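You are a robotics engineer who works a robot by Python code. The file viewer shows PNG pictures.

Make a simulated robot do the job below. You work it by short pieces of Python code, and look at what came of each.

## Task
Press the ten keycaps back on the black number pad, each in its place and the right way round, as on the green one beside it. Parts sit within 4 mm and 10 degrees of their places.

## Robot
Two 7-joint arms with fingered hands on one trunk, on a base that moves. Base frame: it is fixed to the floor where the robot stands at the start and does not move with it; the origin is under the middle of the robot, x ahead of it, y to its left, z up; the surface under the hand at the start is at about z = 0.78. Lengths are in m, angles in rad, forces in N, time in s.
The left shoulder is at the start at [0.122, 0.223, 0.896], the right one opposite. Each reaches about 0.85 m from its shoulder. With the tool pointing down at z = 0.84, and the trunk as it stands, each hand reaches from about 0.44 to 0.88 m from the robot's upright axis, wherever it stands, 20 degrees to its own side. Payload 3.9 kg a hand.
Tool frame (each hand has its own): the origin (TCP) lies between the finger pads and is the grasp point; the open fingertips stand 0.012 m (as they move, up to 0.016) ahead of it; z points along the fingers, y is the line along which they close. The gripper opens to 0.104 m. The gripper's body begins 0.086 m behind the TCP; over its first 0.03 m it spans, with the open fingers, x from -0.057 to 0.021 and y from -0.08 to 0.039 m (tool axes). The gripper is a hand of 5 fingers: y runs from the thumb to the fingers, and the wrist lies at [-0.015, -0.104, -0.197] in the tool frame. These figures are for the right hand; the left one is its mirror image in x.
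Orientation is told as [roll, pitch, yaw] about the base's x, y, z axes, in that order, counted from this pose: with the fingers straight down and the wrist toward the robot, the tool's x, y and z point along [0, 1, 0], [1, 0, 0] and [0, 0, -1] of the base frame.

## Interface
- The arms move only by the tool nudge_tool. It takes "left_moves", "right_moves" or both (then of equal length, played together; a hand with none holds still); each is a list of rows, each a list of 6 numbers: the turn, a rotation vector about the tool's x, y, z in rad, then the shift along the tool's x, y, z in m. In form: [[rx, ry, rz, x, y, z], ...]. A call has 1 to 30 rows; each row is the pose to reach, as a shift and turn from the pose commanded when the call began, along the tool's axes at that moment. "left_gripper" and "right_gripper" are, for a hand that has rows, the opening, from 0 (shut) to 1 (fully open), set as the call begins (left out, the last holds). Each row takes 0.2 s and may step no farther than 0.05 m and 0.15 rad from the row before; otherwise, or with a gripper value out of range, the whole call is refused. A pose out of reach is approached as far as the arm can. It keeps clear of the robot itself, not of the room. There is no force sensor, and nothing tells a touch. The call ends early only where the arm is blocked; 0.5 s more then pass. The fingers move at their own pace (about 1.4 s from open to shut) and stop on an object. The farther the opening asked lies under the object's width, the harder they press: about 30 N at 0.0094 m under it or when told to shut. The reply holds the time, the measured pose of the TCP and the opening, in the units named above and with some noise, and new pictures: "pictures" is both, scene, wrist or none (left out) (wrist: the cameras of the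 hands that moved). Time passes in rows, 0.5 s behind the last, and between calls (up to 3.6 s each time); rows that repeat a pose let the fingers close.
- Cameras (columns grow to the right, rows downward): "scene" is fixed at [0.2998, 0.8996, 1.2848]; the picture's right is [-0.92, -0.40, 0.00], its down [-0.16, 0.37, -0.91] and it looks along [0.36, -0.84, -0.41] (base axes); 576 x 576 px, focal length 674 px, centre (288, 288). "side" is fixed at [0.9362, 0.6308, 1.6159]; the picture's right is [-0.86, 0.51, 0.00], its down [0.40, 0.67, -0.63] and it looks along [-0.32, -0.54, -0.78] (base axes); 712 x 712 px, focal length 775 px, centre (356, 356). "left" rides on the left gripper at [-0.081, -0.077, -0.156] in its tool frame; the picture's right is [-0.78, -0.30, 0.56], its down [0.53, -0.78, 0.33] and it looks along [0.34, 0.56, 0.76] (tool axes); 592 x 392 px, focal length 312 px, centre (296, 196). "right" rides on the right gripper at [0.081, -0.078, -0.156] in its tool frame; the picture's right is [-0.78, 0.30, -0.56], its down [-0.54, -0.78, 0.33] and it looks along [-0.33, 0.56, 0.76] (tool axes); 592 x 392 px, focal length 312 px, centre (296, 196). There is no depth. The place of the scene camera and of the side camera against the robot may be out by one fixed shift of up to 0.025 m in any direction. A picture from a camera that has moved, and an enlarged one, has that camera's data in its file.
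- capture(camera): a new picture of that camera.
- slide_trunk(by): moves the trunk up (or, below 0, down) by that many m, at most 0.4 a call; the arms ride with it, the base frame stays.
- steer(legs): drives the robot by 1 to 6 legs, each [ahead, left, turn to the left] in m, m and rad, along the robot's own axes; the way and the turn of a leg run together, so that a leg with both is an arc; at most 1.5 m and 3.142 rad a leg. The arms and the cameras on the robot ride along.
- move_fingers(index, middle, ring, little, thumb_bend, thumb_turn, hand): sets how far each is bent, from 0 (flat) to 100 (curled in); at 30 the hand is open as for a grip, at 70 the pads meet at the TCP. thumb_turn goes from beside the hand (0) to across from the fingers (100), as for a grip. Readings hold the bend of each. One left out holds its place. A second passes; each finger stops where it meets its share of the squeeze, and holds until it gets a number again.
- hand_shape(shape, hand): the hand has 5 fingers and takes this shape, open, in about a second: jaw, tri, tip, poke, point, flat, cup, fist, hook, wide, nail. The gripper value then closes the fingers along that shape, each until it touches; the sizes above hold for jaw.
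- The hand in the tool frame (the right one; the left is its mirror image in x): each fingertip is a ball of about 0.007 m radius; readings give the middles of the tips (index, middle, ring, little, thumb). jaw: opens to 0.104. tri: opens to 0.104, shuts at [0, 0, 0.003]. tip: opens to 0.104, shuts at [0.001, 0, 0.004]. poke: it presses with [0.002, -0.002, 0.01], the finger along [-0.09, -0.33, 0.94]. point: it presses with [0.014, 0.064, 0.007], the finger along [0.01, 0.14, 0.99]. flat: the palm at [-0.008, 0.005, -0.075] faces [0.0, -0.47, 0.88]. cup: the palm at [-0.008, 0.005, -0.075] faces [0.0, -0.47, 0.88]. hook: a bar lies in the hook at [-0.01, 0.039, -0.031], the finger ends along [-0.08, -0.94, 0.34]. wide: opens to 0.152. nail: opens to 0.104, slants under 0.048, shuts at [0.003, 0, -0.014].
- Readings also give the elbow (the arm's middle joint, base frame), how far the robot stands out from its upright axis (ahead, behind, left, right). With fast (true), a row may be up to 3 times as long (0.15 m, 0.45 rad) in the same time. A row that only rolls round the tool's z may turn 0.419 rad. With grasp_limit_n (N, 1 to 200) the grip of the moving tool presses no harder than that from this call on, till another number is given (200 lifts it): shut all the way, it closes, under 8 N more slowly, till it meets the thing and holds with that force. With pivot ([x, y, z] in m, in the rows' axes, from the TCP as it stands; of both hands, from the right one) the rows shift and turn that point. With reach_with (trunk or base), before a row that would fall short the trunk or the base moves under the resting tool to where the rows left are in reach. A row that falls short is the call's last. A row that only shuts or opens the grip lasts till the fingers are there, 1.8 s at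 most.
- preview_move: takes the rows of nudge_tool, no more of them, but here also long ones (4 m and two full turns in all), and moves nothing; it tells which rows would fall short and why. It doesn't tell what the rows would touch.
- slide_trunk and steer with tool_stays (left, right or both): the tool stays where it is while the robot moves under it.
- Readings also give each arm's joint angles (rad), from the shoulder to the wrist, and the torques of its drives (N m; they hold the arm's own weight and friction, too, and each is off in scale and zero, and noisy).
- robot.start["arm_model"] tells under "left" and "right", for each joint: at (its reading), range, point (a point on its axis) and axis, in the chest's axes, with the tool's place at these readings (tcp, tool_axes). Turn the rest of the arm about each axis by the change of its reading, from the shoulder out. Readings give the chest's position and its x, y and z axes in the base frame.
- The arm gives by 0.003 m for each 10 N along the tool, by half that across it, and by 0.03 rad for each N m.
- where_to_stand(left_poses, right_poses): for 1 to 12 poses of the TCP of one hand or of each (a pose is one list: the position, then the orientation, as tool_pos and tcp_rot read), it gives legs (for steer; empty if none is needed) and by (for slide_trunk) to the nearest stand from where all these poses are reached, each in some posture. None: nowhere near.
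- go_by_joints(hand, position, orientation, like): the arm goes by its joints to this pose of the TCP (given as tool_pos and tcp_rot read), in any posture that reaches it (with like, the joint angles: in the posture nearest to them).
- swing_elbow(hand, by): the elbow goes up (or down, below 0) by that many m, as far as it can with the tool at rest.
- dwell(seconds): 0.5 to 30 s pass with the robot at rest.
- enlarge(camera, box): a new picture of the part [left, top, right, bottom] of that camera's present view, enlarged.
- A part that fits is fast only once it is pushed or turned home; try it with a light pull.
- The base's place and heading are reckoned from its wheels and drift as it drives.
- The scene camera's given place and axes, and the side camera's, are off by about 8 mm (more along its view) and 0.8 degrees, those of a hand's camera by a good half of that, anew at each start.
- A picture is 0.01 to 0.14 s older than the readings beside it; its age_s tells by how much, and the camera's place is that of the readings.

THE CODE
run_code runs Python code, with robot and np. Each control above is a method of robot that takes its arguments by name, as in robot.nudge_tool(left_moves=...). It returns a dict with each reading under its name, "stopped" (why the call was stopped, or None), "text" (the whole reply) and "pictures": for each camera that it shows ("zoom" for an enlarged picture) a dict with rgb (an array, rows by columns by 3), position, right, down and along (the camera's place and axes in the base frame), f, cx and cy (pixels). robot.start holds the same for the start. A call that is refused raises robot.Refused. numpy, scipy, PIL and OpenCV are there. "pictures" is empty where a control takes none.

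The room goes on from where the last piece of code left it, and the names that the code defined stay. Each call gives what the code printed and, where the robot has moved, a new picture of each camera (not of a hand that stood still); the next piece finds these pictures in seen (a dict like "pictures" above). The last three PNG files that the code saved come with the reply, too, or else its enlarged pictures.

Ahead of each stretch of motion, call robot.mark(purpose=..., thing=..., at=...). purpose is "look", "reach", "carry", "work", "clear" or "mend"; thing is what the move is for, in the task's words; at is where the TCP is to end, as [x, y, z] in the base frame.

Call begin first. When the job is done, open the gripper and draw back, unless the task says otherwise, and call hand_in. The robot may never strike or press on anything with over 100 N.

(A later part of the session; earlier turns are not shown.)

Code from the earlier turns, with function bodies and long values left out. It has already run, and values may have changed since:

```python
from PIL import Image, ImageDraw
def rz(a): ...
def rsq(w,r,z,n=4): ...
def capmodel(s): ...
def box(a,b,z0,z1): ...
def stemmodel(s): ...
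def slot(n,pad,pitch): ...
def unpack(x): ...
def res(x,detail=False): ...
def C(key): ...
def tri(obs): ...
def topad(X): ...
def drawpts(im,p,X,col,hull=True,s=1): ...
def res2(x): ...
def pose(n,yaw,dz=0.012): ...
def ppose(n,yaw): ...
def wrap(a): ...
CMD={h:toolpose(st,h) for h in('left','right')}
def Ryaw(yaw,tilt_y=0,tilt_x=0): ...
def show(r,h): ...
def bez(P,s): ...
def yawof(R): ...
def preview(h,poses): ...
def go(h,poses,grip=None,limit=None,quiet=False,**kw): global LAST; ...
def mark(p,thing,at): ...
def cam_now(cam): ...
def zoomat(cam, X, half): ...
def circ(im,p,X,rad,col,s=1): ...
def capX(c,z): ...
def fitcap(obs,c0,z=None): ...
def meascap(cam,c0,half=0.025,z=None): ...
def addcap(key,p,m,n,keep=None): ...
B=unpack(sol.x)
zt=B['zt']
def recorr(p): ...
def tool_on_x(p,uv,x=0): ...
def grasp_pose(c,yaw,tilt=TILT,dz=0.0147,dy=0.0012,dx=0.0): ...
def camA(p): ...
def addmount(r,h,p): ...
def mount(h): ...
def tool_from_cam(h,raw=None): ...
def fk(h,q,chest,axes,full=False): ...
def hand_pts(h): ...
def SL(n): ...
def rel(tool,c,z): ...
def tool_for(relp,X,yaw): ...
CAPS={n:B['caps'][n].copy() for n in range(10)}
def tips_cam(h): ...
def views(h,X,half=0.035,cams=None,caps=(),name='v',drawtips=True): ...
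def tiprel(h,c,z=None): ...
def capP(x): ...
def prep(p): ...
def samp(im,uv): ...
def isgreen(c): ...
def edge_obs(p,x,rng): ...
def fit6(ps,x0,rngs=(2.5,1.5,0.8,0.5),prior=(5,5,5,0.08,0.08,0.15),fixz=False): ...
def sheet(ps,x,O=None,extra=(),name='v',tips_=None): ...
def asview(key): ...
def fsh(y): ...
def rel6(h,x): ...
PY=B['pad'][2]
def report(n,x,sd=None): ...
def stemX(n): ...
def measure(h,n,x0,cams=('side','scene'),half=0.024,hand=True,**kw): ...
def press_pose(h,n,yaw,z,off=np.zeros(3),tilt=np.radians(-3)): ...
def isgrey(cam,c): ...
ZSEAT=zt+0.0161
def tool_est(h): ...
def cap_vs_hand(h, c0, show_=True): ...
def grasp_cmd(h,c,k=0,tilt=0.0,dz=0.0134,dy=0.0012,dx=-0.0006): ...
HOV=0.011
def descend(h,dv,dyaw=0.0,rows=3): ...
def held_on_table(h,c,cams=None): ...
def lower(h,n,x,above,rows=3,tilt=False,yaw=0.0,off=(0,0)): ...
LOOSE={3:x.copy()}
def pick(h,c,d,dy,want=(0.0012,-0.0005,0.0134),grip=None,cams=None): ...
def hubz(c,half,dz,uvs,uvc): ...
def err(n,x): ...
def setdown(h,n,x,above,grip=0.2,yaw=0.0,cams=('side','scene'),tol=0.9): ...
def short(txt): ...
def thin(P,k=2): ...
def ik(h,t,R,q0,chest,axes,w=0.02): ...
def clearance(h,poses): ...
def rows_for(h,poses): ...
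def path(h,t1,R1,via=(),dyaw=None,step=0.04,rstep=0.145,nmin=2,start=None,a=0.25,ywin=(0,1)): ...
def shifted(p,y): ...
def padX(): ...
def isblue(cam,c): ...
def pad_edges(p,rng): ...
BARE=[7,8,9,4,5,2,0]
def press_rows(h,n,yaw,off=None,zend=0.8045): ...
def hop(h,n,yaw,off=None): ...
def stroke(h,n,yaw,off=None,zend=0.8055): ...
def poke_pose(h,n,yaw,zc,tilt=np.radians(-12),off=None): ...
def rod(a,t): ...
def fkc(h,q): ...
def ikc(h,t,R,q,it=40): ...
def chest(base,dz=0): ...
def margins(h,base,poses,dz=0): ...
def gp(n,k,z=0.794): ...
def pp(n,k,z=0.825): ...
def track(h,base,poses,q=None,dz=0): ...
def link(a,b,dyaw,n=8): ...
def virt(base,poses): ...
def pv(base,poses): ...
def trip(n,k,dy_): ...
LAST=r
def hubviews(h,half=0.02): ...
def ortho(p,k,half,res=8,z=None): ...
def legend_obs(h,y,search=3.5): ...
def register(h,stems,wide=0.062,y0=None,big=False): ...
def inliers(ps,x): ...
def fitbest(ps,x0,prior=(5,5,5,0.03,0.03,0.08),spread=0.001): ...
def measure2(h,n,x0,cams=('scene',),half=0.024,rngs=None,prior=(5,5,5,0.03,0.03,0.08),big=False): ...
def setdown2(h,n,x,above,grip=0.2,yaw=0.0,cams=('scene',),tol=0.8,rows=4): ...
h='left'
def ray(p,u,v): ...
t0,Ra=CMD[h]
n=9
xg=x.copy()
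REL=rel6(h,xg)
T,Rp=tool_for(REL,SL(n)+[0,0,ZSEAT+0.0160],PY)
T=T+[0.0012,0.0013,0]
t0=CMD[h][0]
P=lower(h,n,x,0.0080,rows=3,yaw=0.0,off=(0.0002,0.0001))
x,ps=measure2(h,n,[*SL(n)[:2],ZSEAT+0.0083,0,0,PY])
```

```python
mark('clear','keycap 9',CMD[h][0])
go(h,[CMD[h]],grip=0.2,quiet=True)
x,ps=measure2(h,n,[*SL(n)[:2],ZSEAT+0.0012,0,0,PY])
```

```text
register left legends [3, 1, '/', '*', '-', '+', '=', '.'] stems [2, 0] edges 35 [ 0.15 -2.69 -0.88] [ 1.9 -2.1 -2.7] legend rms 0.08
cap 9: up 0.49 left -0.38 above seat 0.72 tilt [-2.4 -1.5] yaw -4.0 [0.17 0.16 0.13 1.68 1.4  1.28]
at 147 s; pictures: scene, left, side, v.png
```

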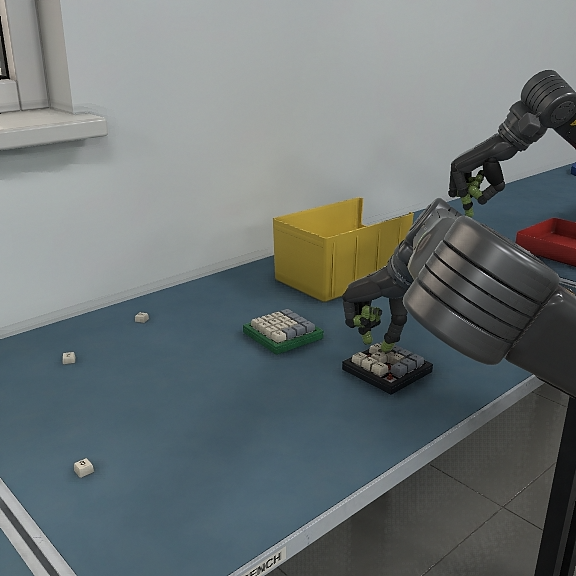

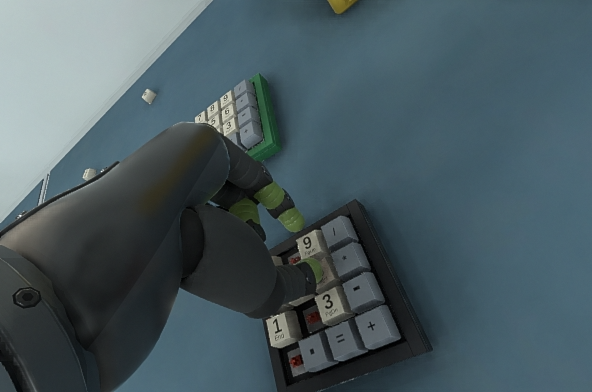

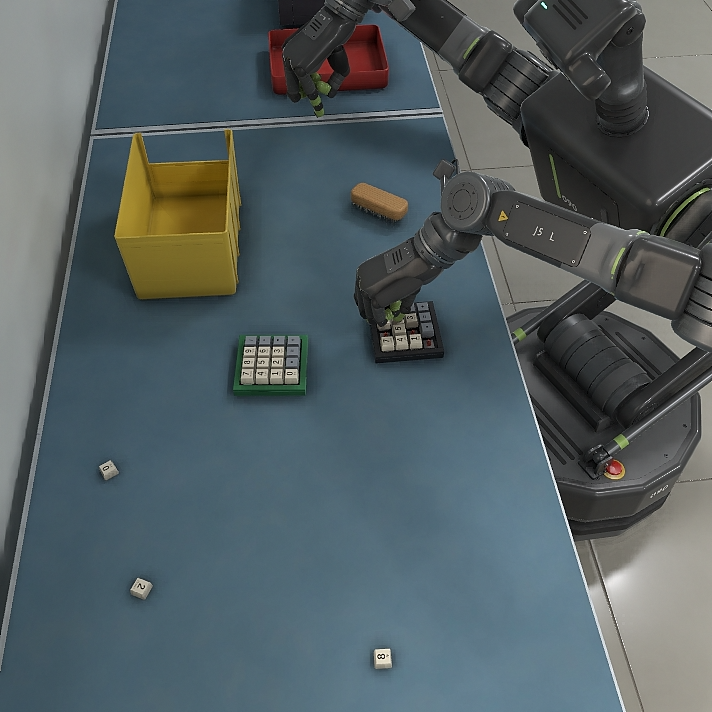

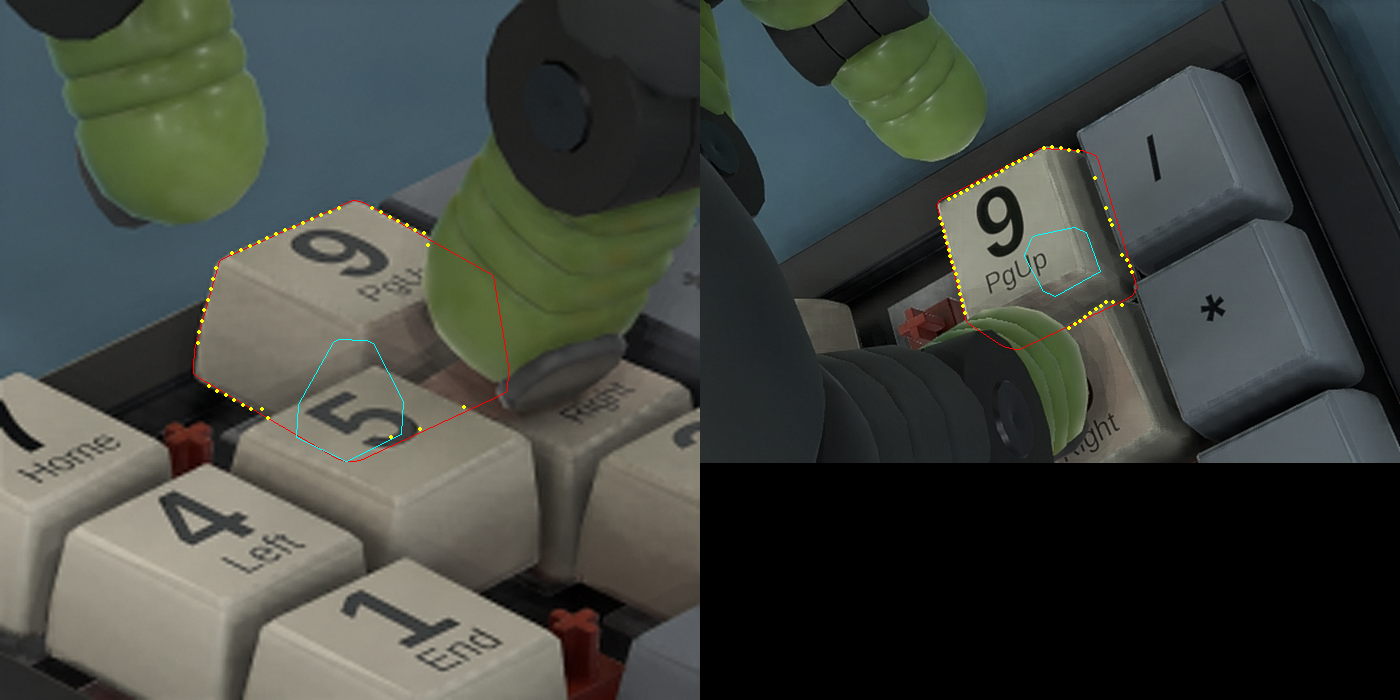

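```python
LOOSE[9]=x.copy(); BARE.remove(9)
n=8
c,e,p,m=meascap('side',CAPS[8]); print(c,e,CAPS[8])
T,Rg=grasp_cmd(h,CAPS[8],k=0,dz=0.0136,dy=-0.001)
t0=CMD[h][0]
P=path(h,T+[0,0,HOV],Rg,via=[t0+[0,0,0.035],t0+[0,0,0.06],T+[0,0,0.08],T+[0,0,0.05]],step=0.045,a=0.2,ywin=(0.15,0.95))
print(np.array([t for t,R in P]).round(4))
pv_=short(preview(h,P+[(T-[0,0,0.003],Rg)])); print(pv_)
if 'every row' in pv_:
    mark('reach','keycap 8',T)
    go(h,P,grip=0.25)
    d,dy,xc=cap_vs_hand(h,CAPS[8])
    zp=zoomat('side',[*B['pad'][:2],zt+0.02],0.05); zq=zoomat('scene',[*B['pad'][:2],zt+0.02],0.05)
    M=Image.new('RGB',(712+576,712)); M.paste(Image.fromarray(zp['rgb']),(0,0)); M.paste(Image.fromarray(zq['rgb']),(712,0)); M.save('a1.png')
```

```text
[ 0.7756  0.4054 -0.489 ] 0.1343815384793283 [ 0.7756  0.4055 -0.4859]
[[0.5396 0.0269 0.8203]
 [0.5437 0.0336 0.8353]
 [0.5576 0.0559 0.8469]
 [0.5784 0.0894 0.8544]
 [0.6011 0.1261 0.8586]
 [0.624  0.163  0.8608]
 [0.6469 0.1999 0.8615]
 [0.6697 0.2368 0.861 ]
 [0.6926 0.2736 0.8592]
 [0.7154 0.3104 0.8558]
 [0.7381 0.347  0.85  ]
 [0.7586 0.3801 0.8405]
 [0.7717 0.4012 0.8262]
 [0.775  0.4064 0.8104]
 [0.775  0.4065 0.8046]]
every row is in reach
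t 150.8 stopped None pos [0.774, 0.4065, 0.8063] rot [0.0, -0.001, -0.482] gap 0.0236
 cmd [0.775  0.4065 0.8046] [ 0.      0.     -0.4859]
 bend [59.0, 93.0, 95.0, 96.0, 61.0, 100.0] tips [-0.0005, 0.0197, 0.0037] [0.0, -0.0211, 0.0021]
 q [2.185, 0.618, -1.66, 0.447, 2.019, -1.222, -0.696] tau [18.27, -0.32, 3.24, -0.19, 0.3, 0.54, 0.13] elbow [0.3912, 0.3972, 0.9553]
TCP from cap (along, left, up) mm [-0.81 -0.04 25.45] cap yaw - tool yaw -0.1 z ests [26.3 25.5 24.6] cap [ 0.773   0.4063 -0.4823] 66
at 151 s; pictures: scene, left, side, v.png, a1.png
```

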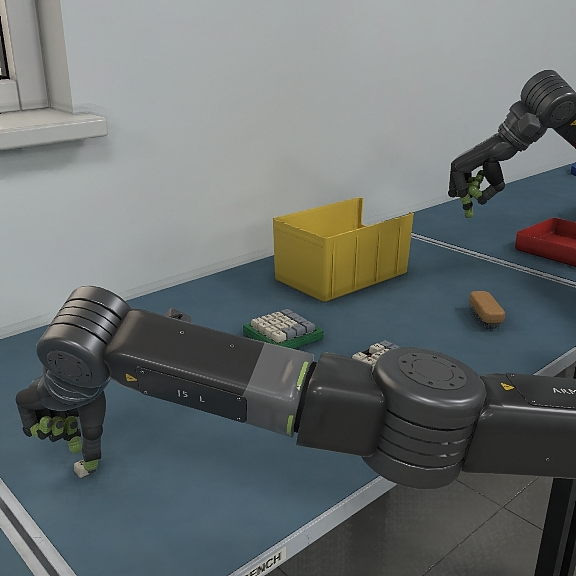

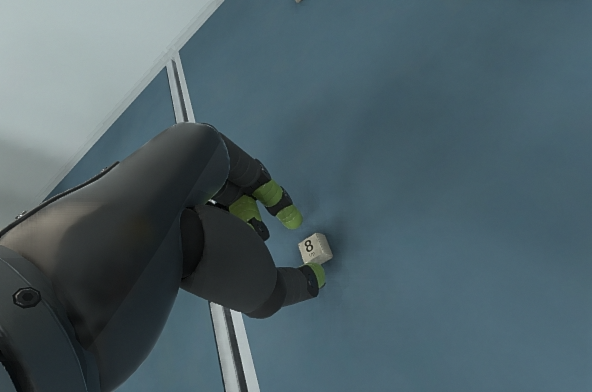

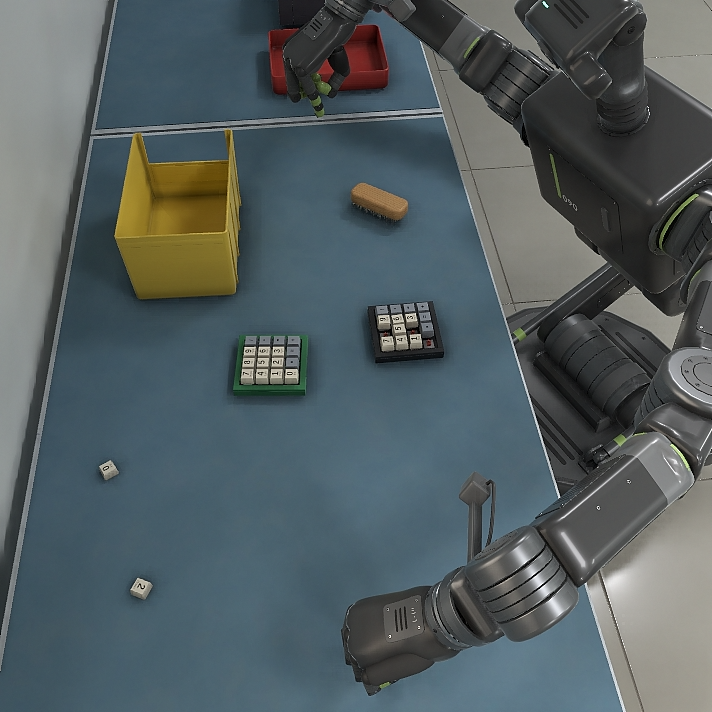

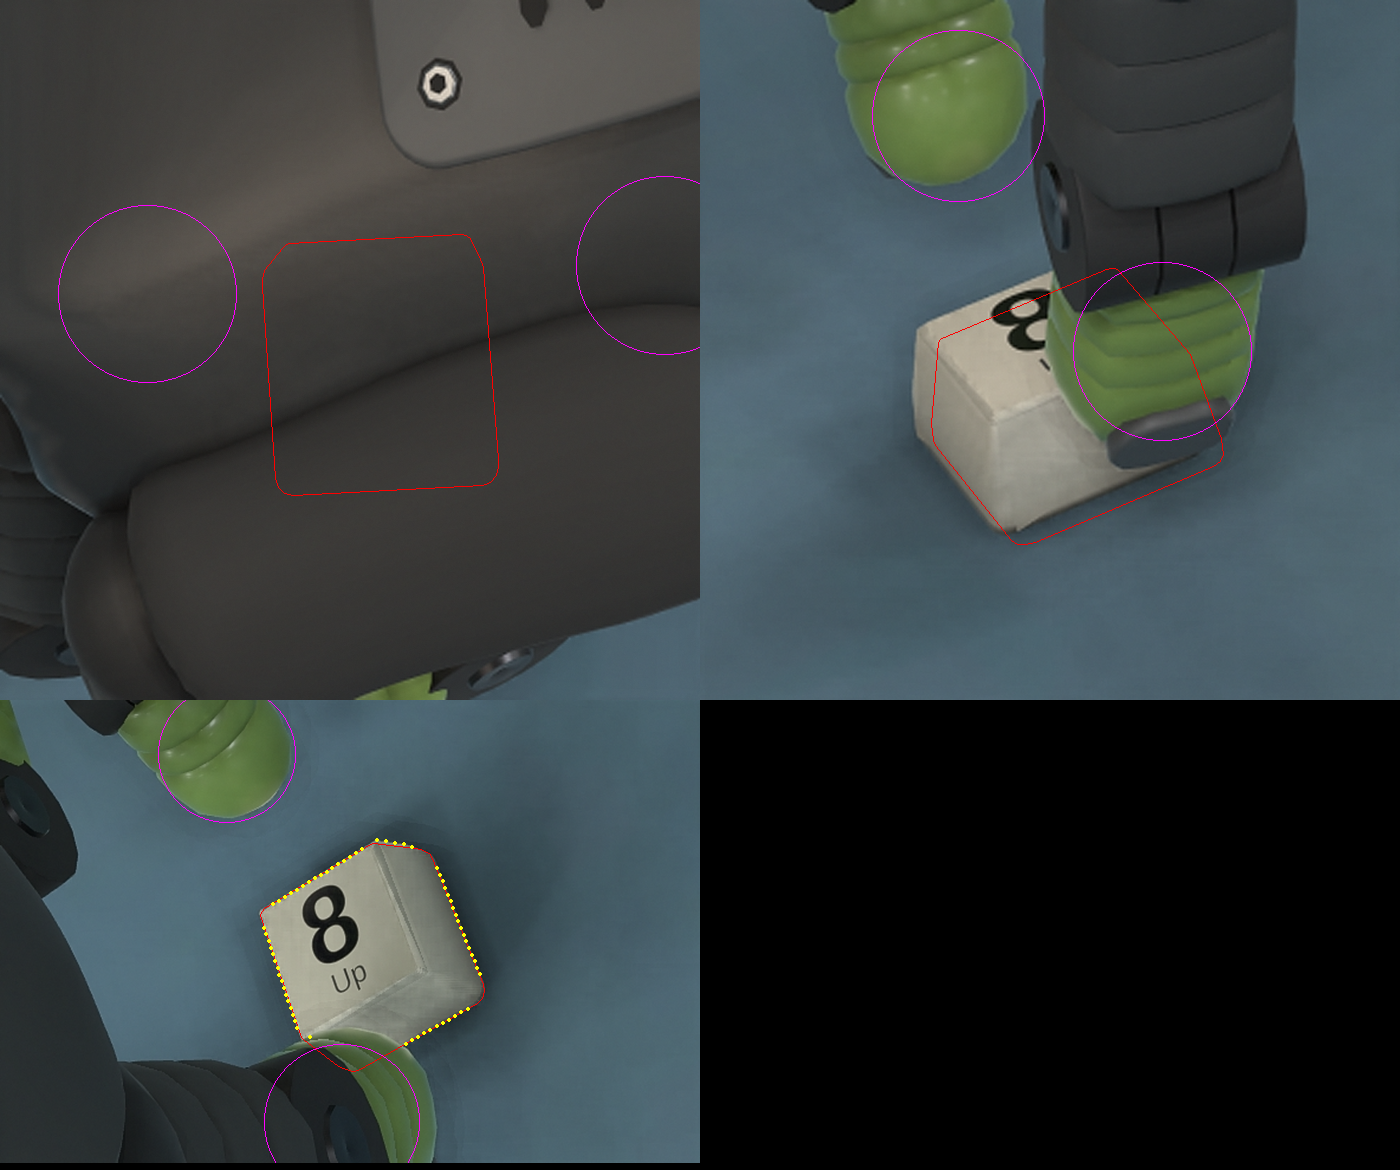

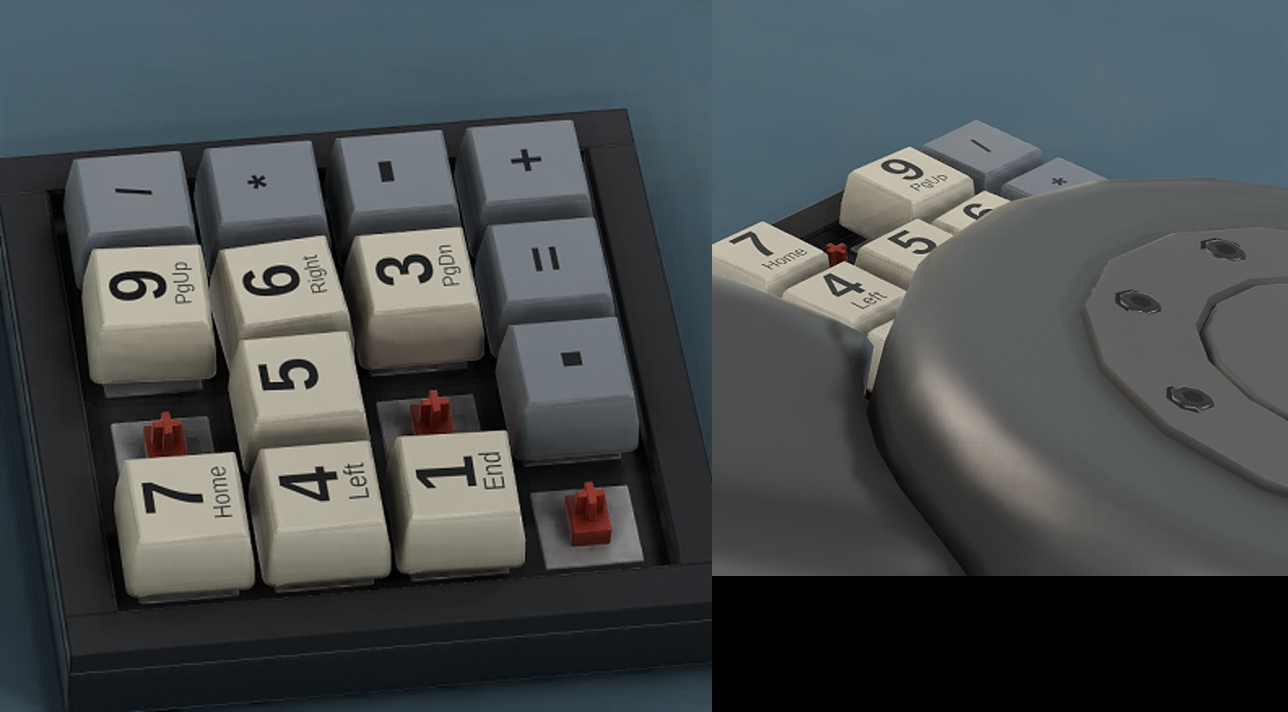

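```python
def pick2(h,c,d,dz,along=-0.001,left=0.0005,zwant=13.2,cams=('scene','left')):
    descend(h,np.array([along-d[0],left-d[1],dz]),0)
    t,R,al=tool_est(h); z=(al[:2,2].mean()-zt)*1000; print('z after descent',((al[:,2]-zt)*1000).round(1))
    if abs(z-zwant)>0.9:
        t0,Ra=CMD[h]; go(h,[(t0+[0,0,(zwant-z)/1000],Ra)],quiet=True)
        t,R,al=tool_est(h); print('trimmed',((al[:,2]-zt)*1000).round(1))
    go(h,[CMD[h]],grip=0,limit=3)
    return held_on_table(h,c,cams)
x,ps=pick2(h,CAPS[8],d,-0.0133)
hv=hubviews(h)
```

```text
z after descent [12.9 12.7 11.3]
t 152.6 stopped None pos [0.7728, 0.4066, 0.7932] rot [-0.001, -0.002, -0.48] gap 0.0088
 cmd [0.7751 0.4071 0.7913] [ 0.      0.     -0.4859]
 bend [64.0, 94.0, 96.0, 97.0, 66.0, 100.0] tips [-0.0013, 0.0128, 0.0036] [0.0, -0.0142, 0.0036]
 q [2.162, 0.642, -1.655, 0.49, 2.012, -1.194, -0.682] tau [17.18, -1.23, 3.61, -0.44, 0.24, 0.51, 0.08] elbow [0.3899, 0.4015, 0.9495]
cap shift [-2.58  0.45  1.08] -0.2 z ests [13.2 13.  11.3] tips [[12.4, -1.3, 7.8], [-14.6, -0.0, 7.8]]
at 153 s; pictures: scene, left, side, v.png, a1.png
```

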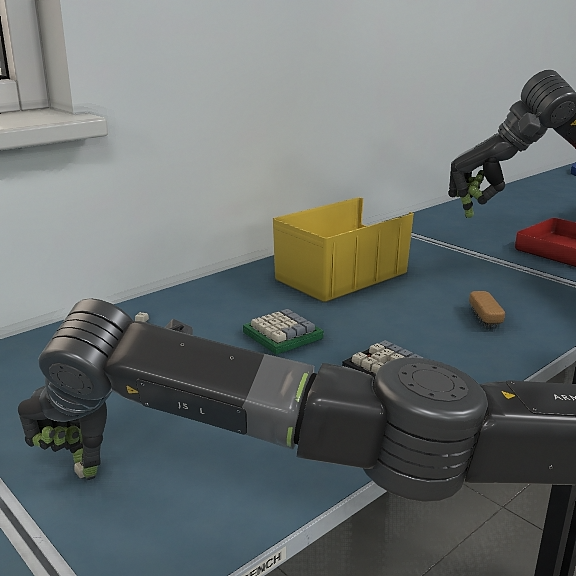

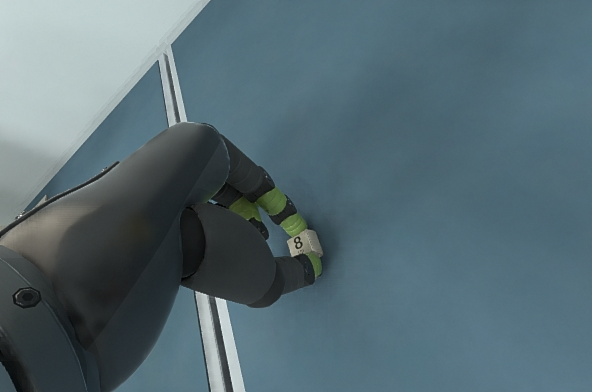

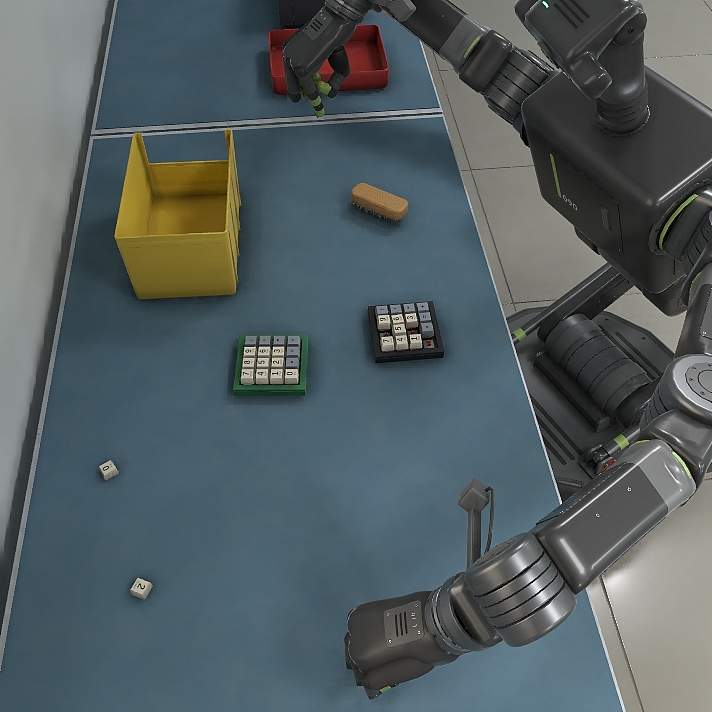

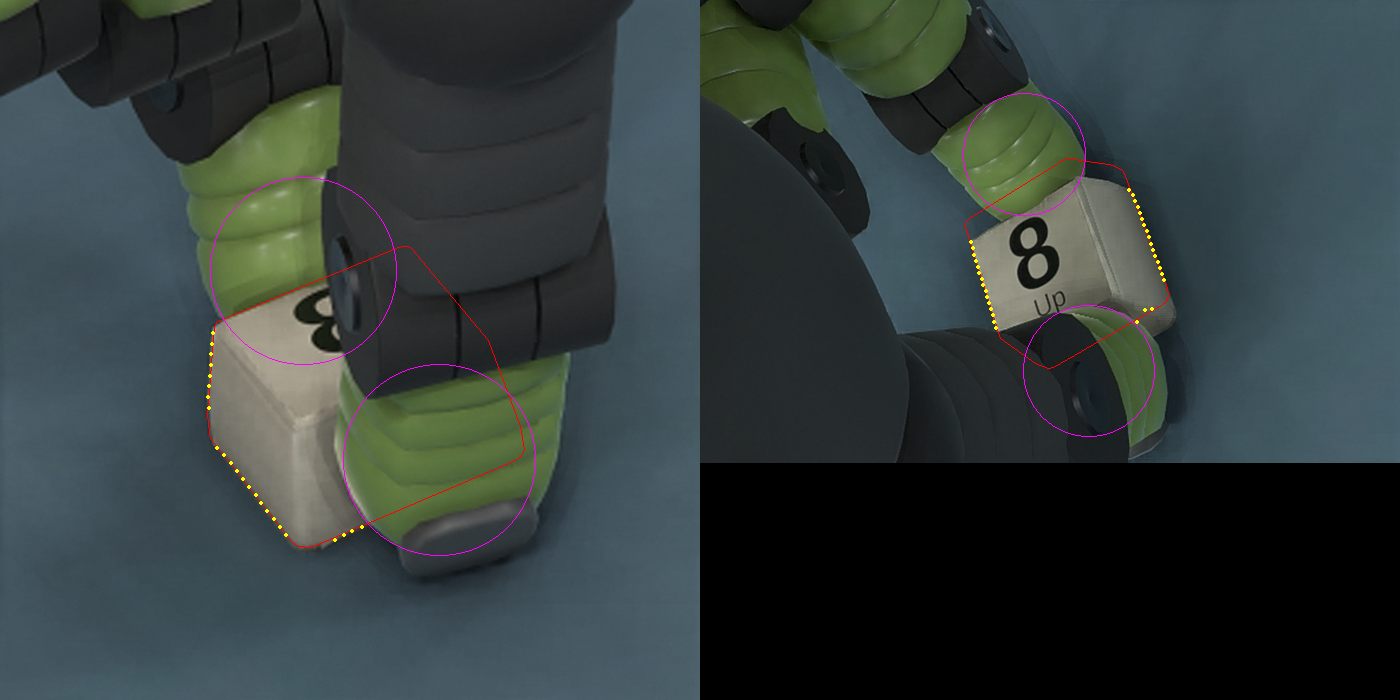

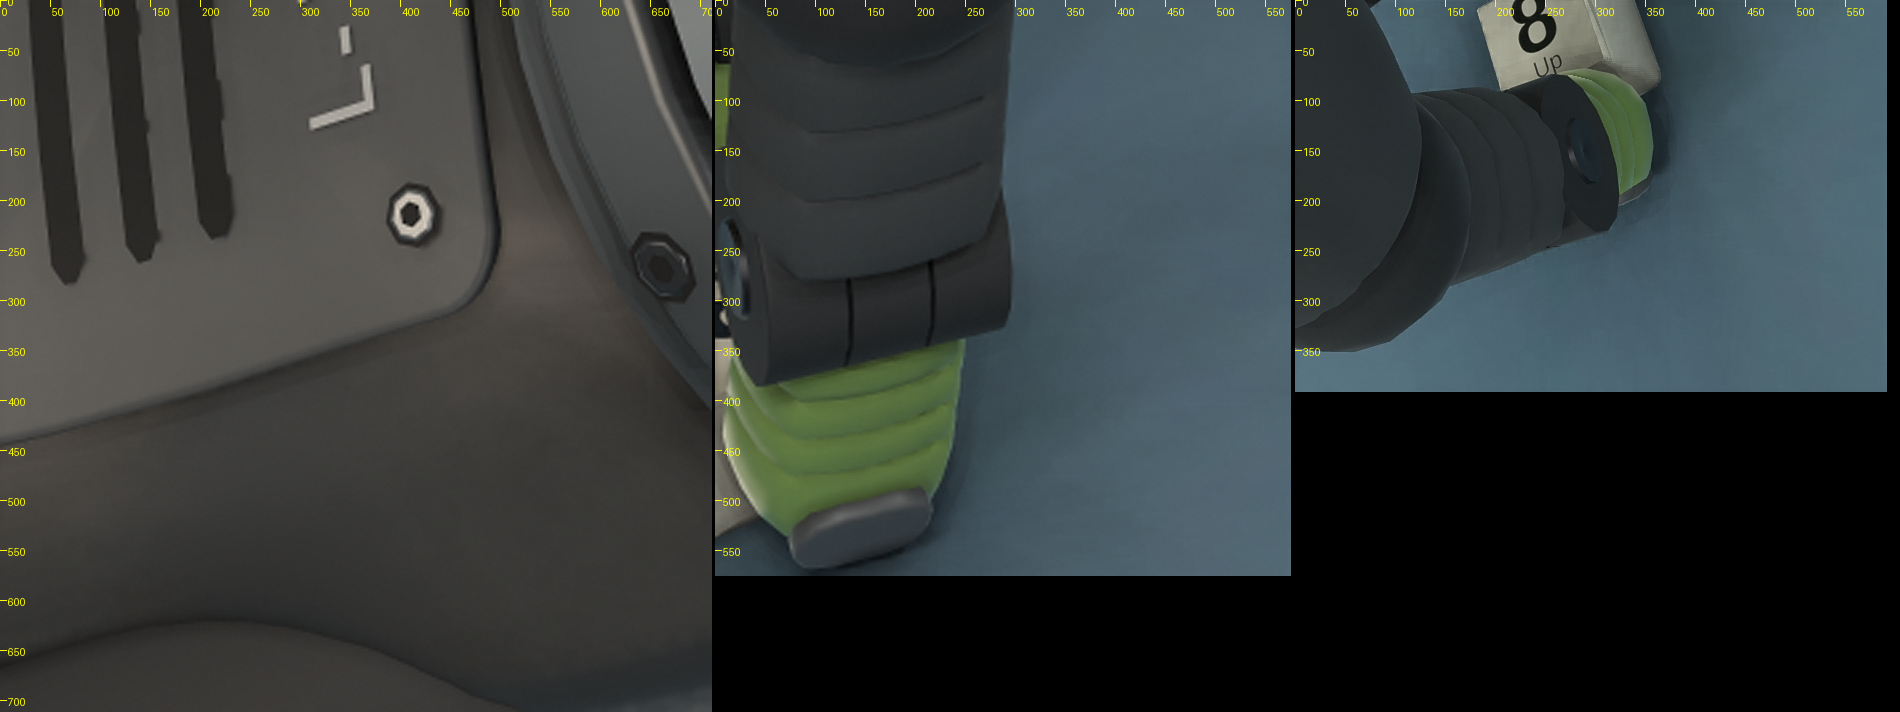

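```python
pa,pb,pc=hv; c8=CAPS[8]
pz=zoomat('scene',[c8[0],c8[1],zt+0.008],0.026)
xs,sd,O=fit6([pz],[c8[0],c8[1],zt,0,0,c8[2]],rngs=(3,2,1,0.6),prior=(4,4,0.02,0.001,0.001,0.1))
print('cap by scene',((xs[:3]-[c8[0],c8[1],zt])@rz(c8[2])*1000).round(1))
o,dd=ray(pb,20,268); o=(o-np.r_[xs[:2],zt])@rz(c8[2]); dd=dd@rz(c8[2])
for al in(-21,-22,-23,-24): print(al,((o+dd*(al/1000-o[0])/dd[0])*1000).round(1))
o,dd=ray(pc,290,150); o=(o-np.r_[xs[:2],zt])@rz(c8[2]); dd=dd@rz(c8[2])
for z in(29,30,31,32): print(z,((o+dd*(z/1000-o[2])/dd[2])*1000).round(1))
print(LAST['text'][:1500])
```

```text
cap by scene [-1.2  0.  -0. ]
-21 [-21.    6.9  30.8]
-22 [-22.    7.3  31.6]
-23 [-23.    7.6  32.4]
-24 [-24.    7.9  33.1]
29 [-27.1  -9.   29. ]
30 [-27.6  -9.5  30. ]
31 [-28. -10.  31.]
32 [-28.4 -10.5  32. ]
time_s: 152.6
left_tool_pos: [0.7728, 0.4066, 0.7932]
left_tcp_rot: [-0.001, -0.002, -0.48]
left_finger_gap: 0.0088
left_shape: tip
left_bend: [64.0, 94.0, 96.0, 97.0, 66.0, 100.0]
left_fingertips: [[-0.0013, 0.0128, 0.0036], [0.0085, -0.003, -0.0495], [0.0251, -0.0065, -0.057], [0.0366, -0.008, -0.0635], [0.0, -0.0142, 0.0036]]
left_joint angles: [2.162, 0.642, -1.655, 0.49, 2.012, -1.194, -0.682]
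left_joint torques: [17.18, -1.23, 3.61, -0.44, 0.24, 0.51, 0.08]
left_elbow: [0.3899, 0.4015, 0.9495]
right_tool_pos: [0.47, -0.2799, 0.9406]
right_tcp_rot: [-0.002, 0.002, 0.004]
right_finger_gap: 0.0001
right_shape: poke
right_bend: [71.0, 93.0, 95.0, 96.0, 100.0, 100.0]
right_fingertips: [[0.0036, -0.0018, 0.0023], [-0.0085, -0.0041, -0.047], [-0.0256, -0.006, -0.0548], [-0.0374, -0.009, -0.062], [0.0058, -0.0034, -0.0413]]
right_joint angles: [2.683, 1.197, -1.477, 2.105, -1.475, 1.686, -2.231]
right_joint torques: [7.51, -6.74, 5.01, -3.1, -0.66, -0.55, 0.09]
right_elbow: [0.2264, -0.5201, 0.9898]
left joints allow a turn about the tool's z of: [0.0, -1.745]
trunk travel left (down, up): [-0.05, 0.341]
robot x, y, heading: [-0.0028, -0.0026, 0.004]
stands out: [0.824, 0.456, 0.523, 0.589]
chest position: [0.0874, -0.0003, 0.9136]
chest axes: [[0.9177, 0.0, -0.3972], [0.0, 1.0, 0.0], [0.3972, -0.0001, 0.9177]]
at 153 s; pictures: 956_zoom.png
```

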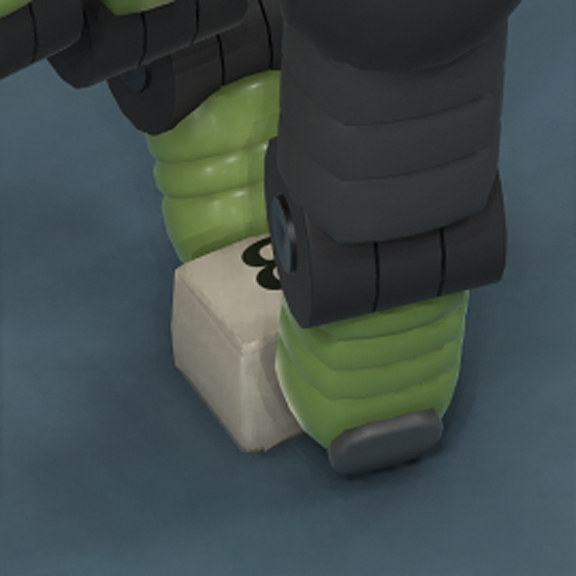

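```python
n=8
xg=xs.copy(); xg[2]=zt; xg[3:5]=0
REL=rel6(h,xg); T,Rp=tool_for(REL,SL(n)+[0,0,ZSEAT+0.0165],PY); T=T+[0.0006,0.0008,-0.0005]
t0=CMD[h][0]
P=path(h,T,Rp,via=[t0+[0,0,0.04],t0+[0,0,0.075],T+[0,0,0.035],T+[0,0,0.025]],step=0.04,a=0.2,ywin=(0.12,0.92))
print(np.array([t for t,R in P]).round(4)); pv_=short(preview(h,P)); print(pv_)
assert 'every row' in pv_
mark('carry','keycap 8',T)
go(h,P)
x,ps=measure2(h,n,[*SL(n)[:2],ZSEAT+0.0165,0,0,PY],rngs=(4,3,2,1.2,0.8,0.5))
```

```text
[[0.7751 0.407  0.7961]
 [0.7733 0.4041 0.8101]
 [0.7635 0.3886 0.8254]
 [0.7464 0.3613 0.8361]
 [0.7261 0.329  0.8429]
 [0.7056 0.2964 0.8473]
 [0.685  0.2636 0.85  ]
 [0.6644 0.2308 0.8517]
 [0.6438 0.1979 0.8524]
 [0.6231 0.165  0.8523]
 [0.6025 0.1322 0.8512]
 [0.5819 0.0994 0.8488]
 [0.564  0.0709 0.8447]
 [0.5515 0.0511 0.8384]
 [0.5465 0.043  0.8282]
 [0.5463 0.0428 0.8234]]
every row is in reach
t 157.0 stopped None pos [0.5465, 0.0424, 0.8259] rot [-0.001, 0.003, -0.427] gap 0.0103
 cmd [0.5463 0.0428 0.8234] [ 0.      0.     -0.4306]
 bend [64.0, 97.0, 99.0, 100.0, 66.0, 100.0] tips [-0.0013, 0.0128, 0.0036] [-0.0001, -0.0147, 0.0034]
 q [2.641, 0.565, -1.915, 1.993, 1.527, -1.014, 1.066] tau [11.51, 0.15, 6.02, -3.66, -0.59, 0.32, 0.0] elbow [0.3505, 0.3821, 1.0674]
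register left legends [6, 3, 1, '*', '-', '+', '=', '.'] stems [2, 0] edges 39 [ 0.67 -0.95 -2.62] [ 2.6 -1.9 -1.3] legend rms 0.1
cap 8: up -0.15 left 0.39 above seat 15.97 tilt [-0.8 -1.2] yaw -1.9 [0.19 0.14 0.1  1.06 1.41 1.03]
at 157 s; pictures: scene, left, side, v.png
```

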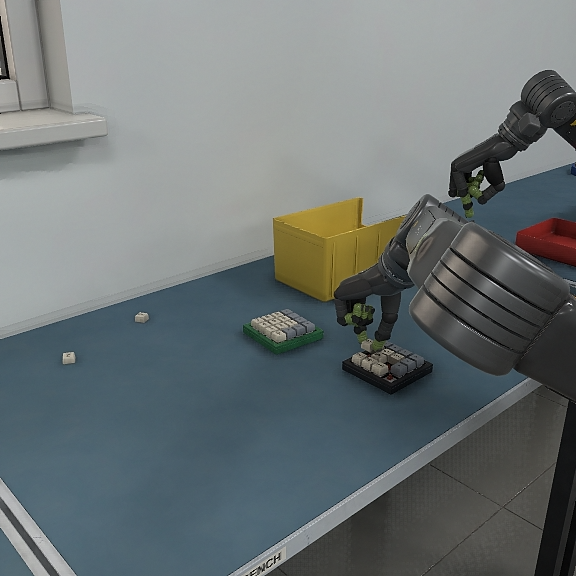

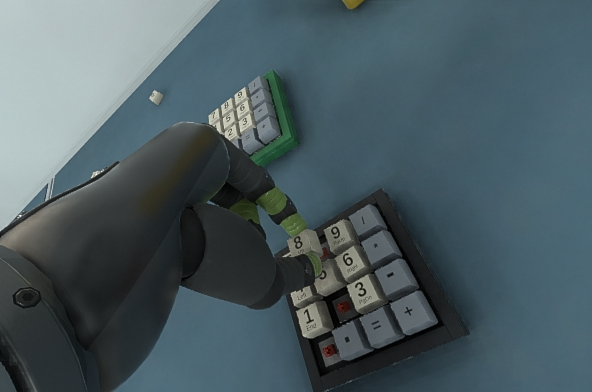

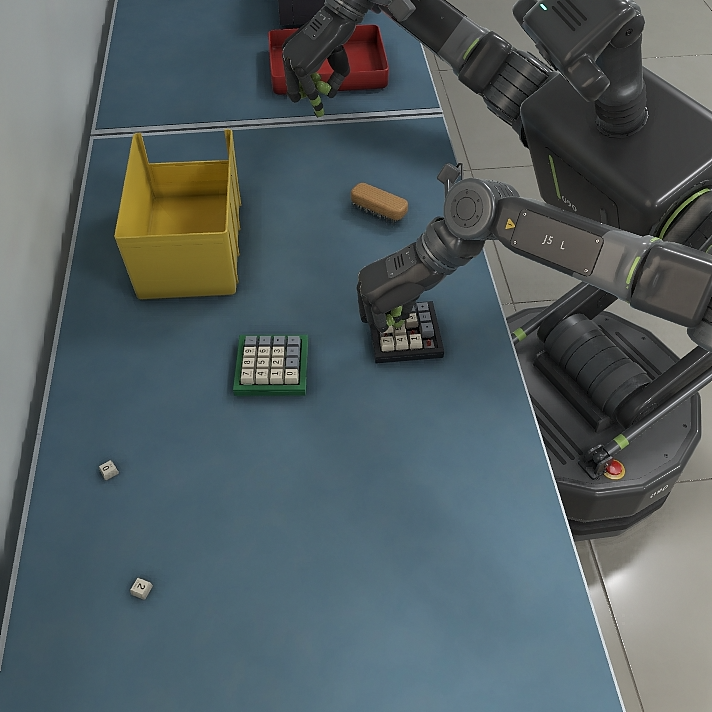

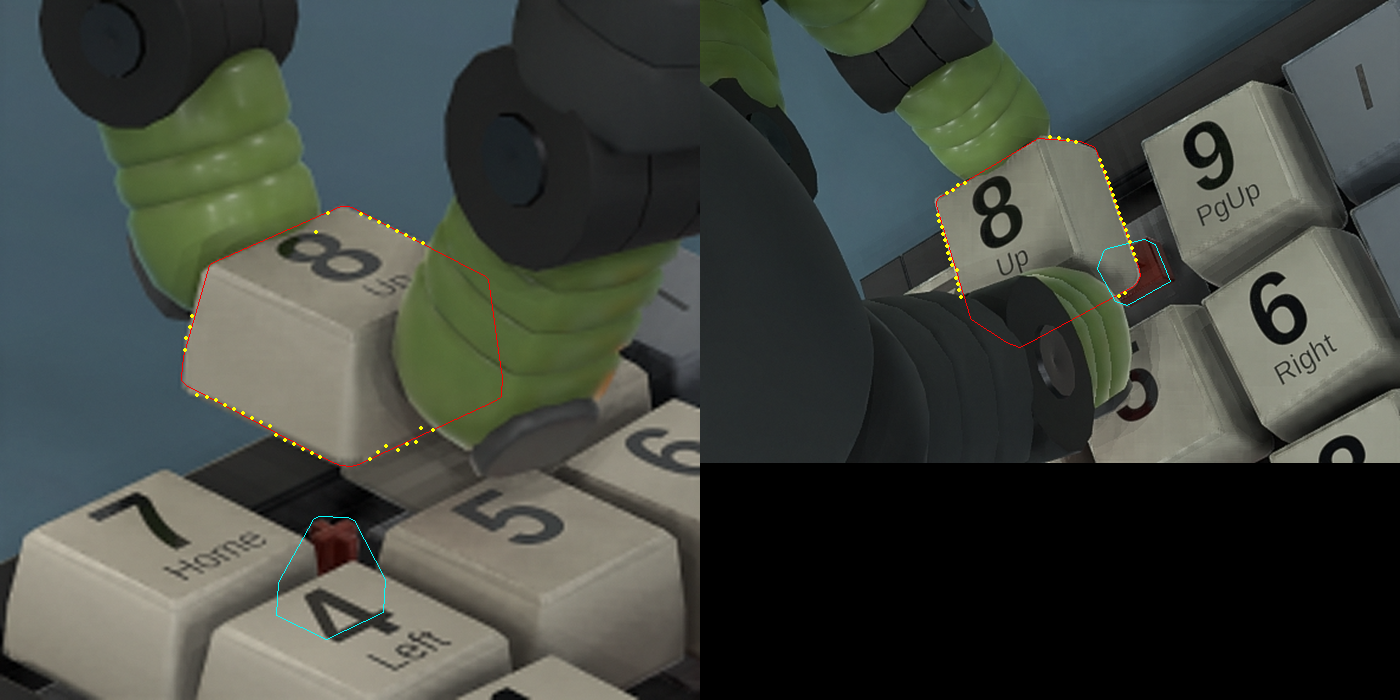

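```python
P=lower(h,n,x,0.0093,rows=3,yaw=np.radians(-0.7),off=(0.0001,-0.0001))
mark('carry','keycap 8',P[-1][0])
go(h,P,quiet=True)
x,ps=measure2(h,n,[*SL(n)[:2],ZSEAT+0.0093,0,0,PY])
```

```text
register left legends [6, 3, 1, '/', '*', '-', '+', '=', '.'] stems [2, 0] edges 38 [ 0.57  0.28 -0.64] [ 2.8 -1.1 -2.4] legend rms 0.11
cap 8: up -0.04 left -0.36 above seat 8.79 tilt [-0.8 -0.4] yaw -0.1 [0.21 0.12 0.09 0.95 1.1  1.04]
at 158 s; pictures: scene, left, side, v.png
```

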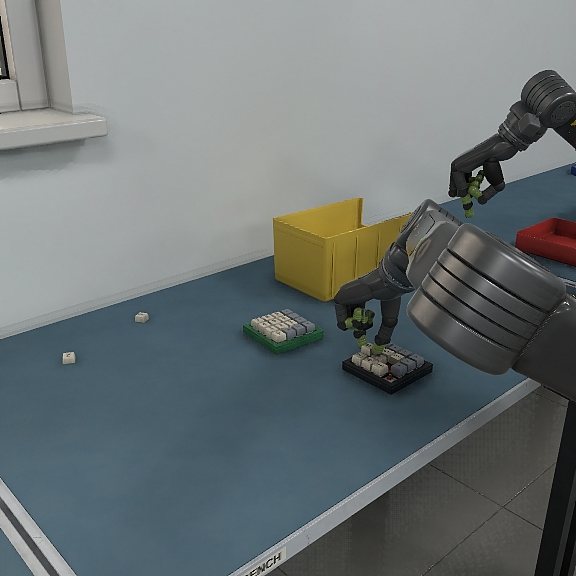

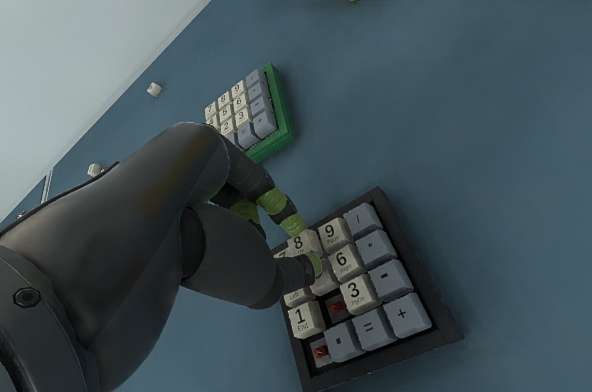

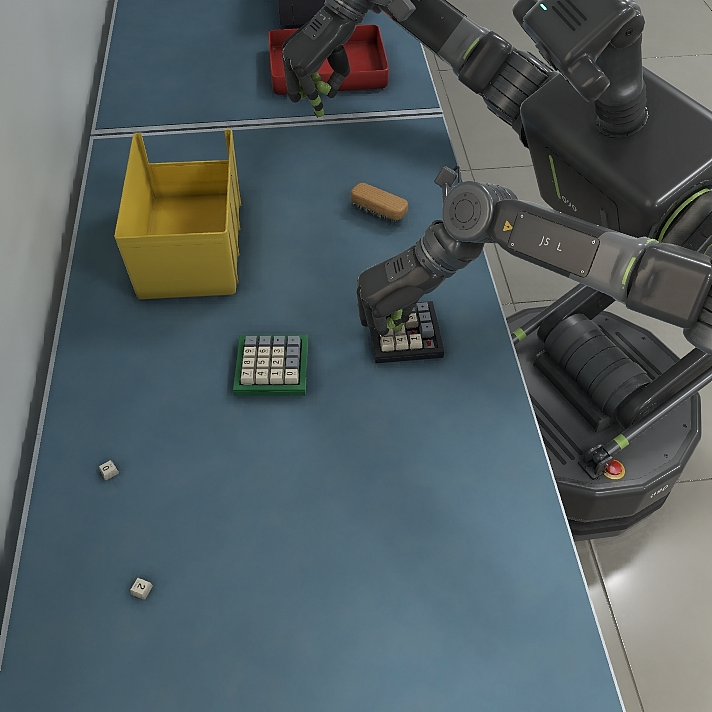

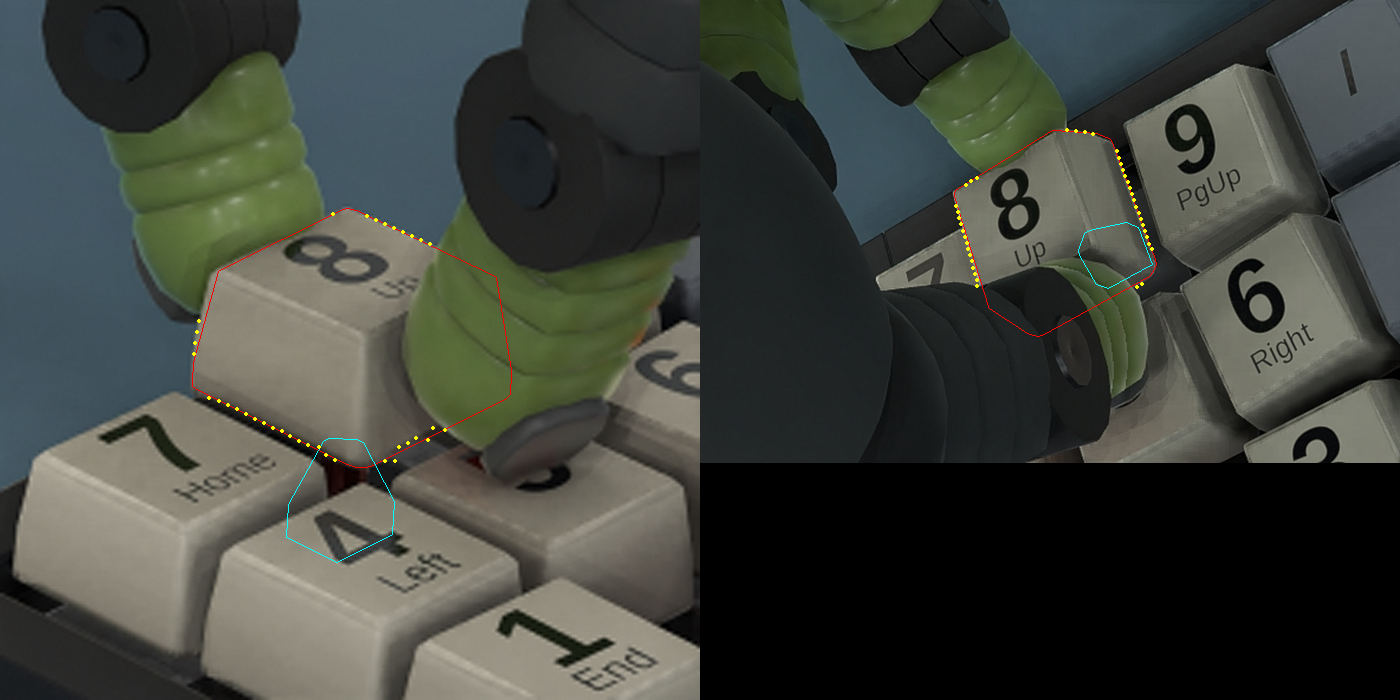

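```python
t0,Ra=CMD[h]
mark('clear','keycap 8',t0+[0,0,0.001])
go(h,[(t0+[0,0,0.001],Ra)],grip=0.2,quiet=True)
x,ps=measure2(h,n,[*SL(n)[:2],ZSEAT+0.0012,0,0,PY])
```

```text
register left legends [6, 3, 1, '/', '*', '-', '+', '=', '.'] stems [2, 0] edges 45 [ 0.65 -0.35 -0.18] [ 1.6 -1.4 -1.6] legend rms 0.11
cap 8: up -0.05 left -0.38 above seat 1.01 tilt [ 0.2 -0.8] yaw -1.7 [0.14 0.15 0.11 1.28 1.17 1.11]
at 159 s; pictures: scene, left, side, v.png
```

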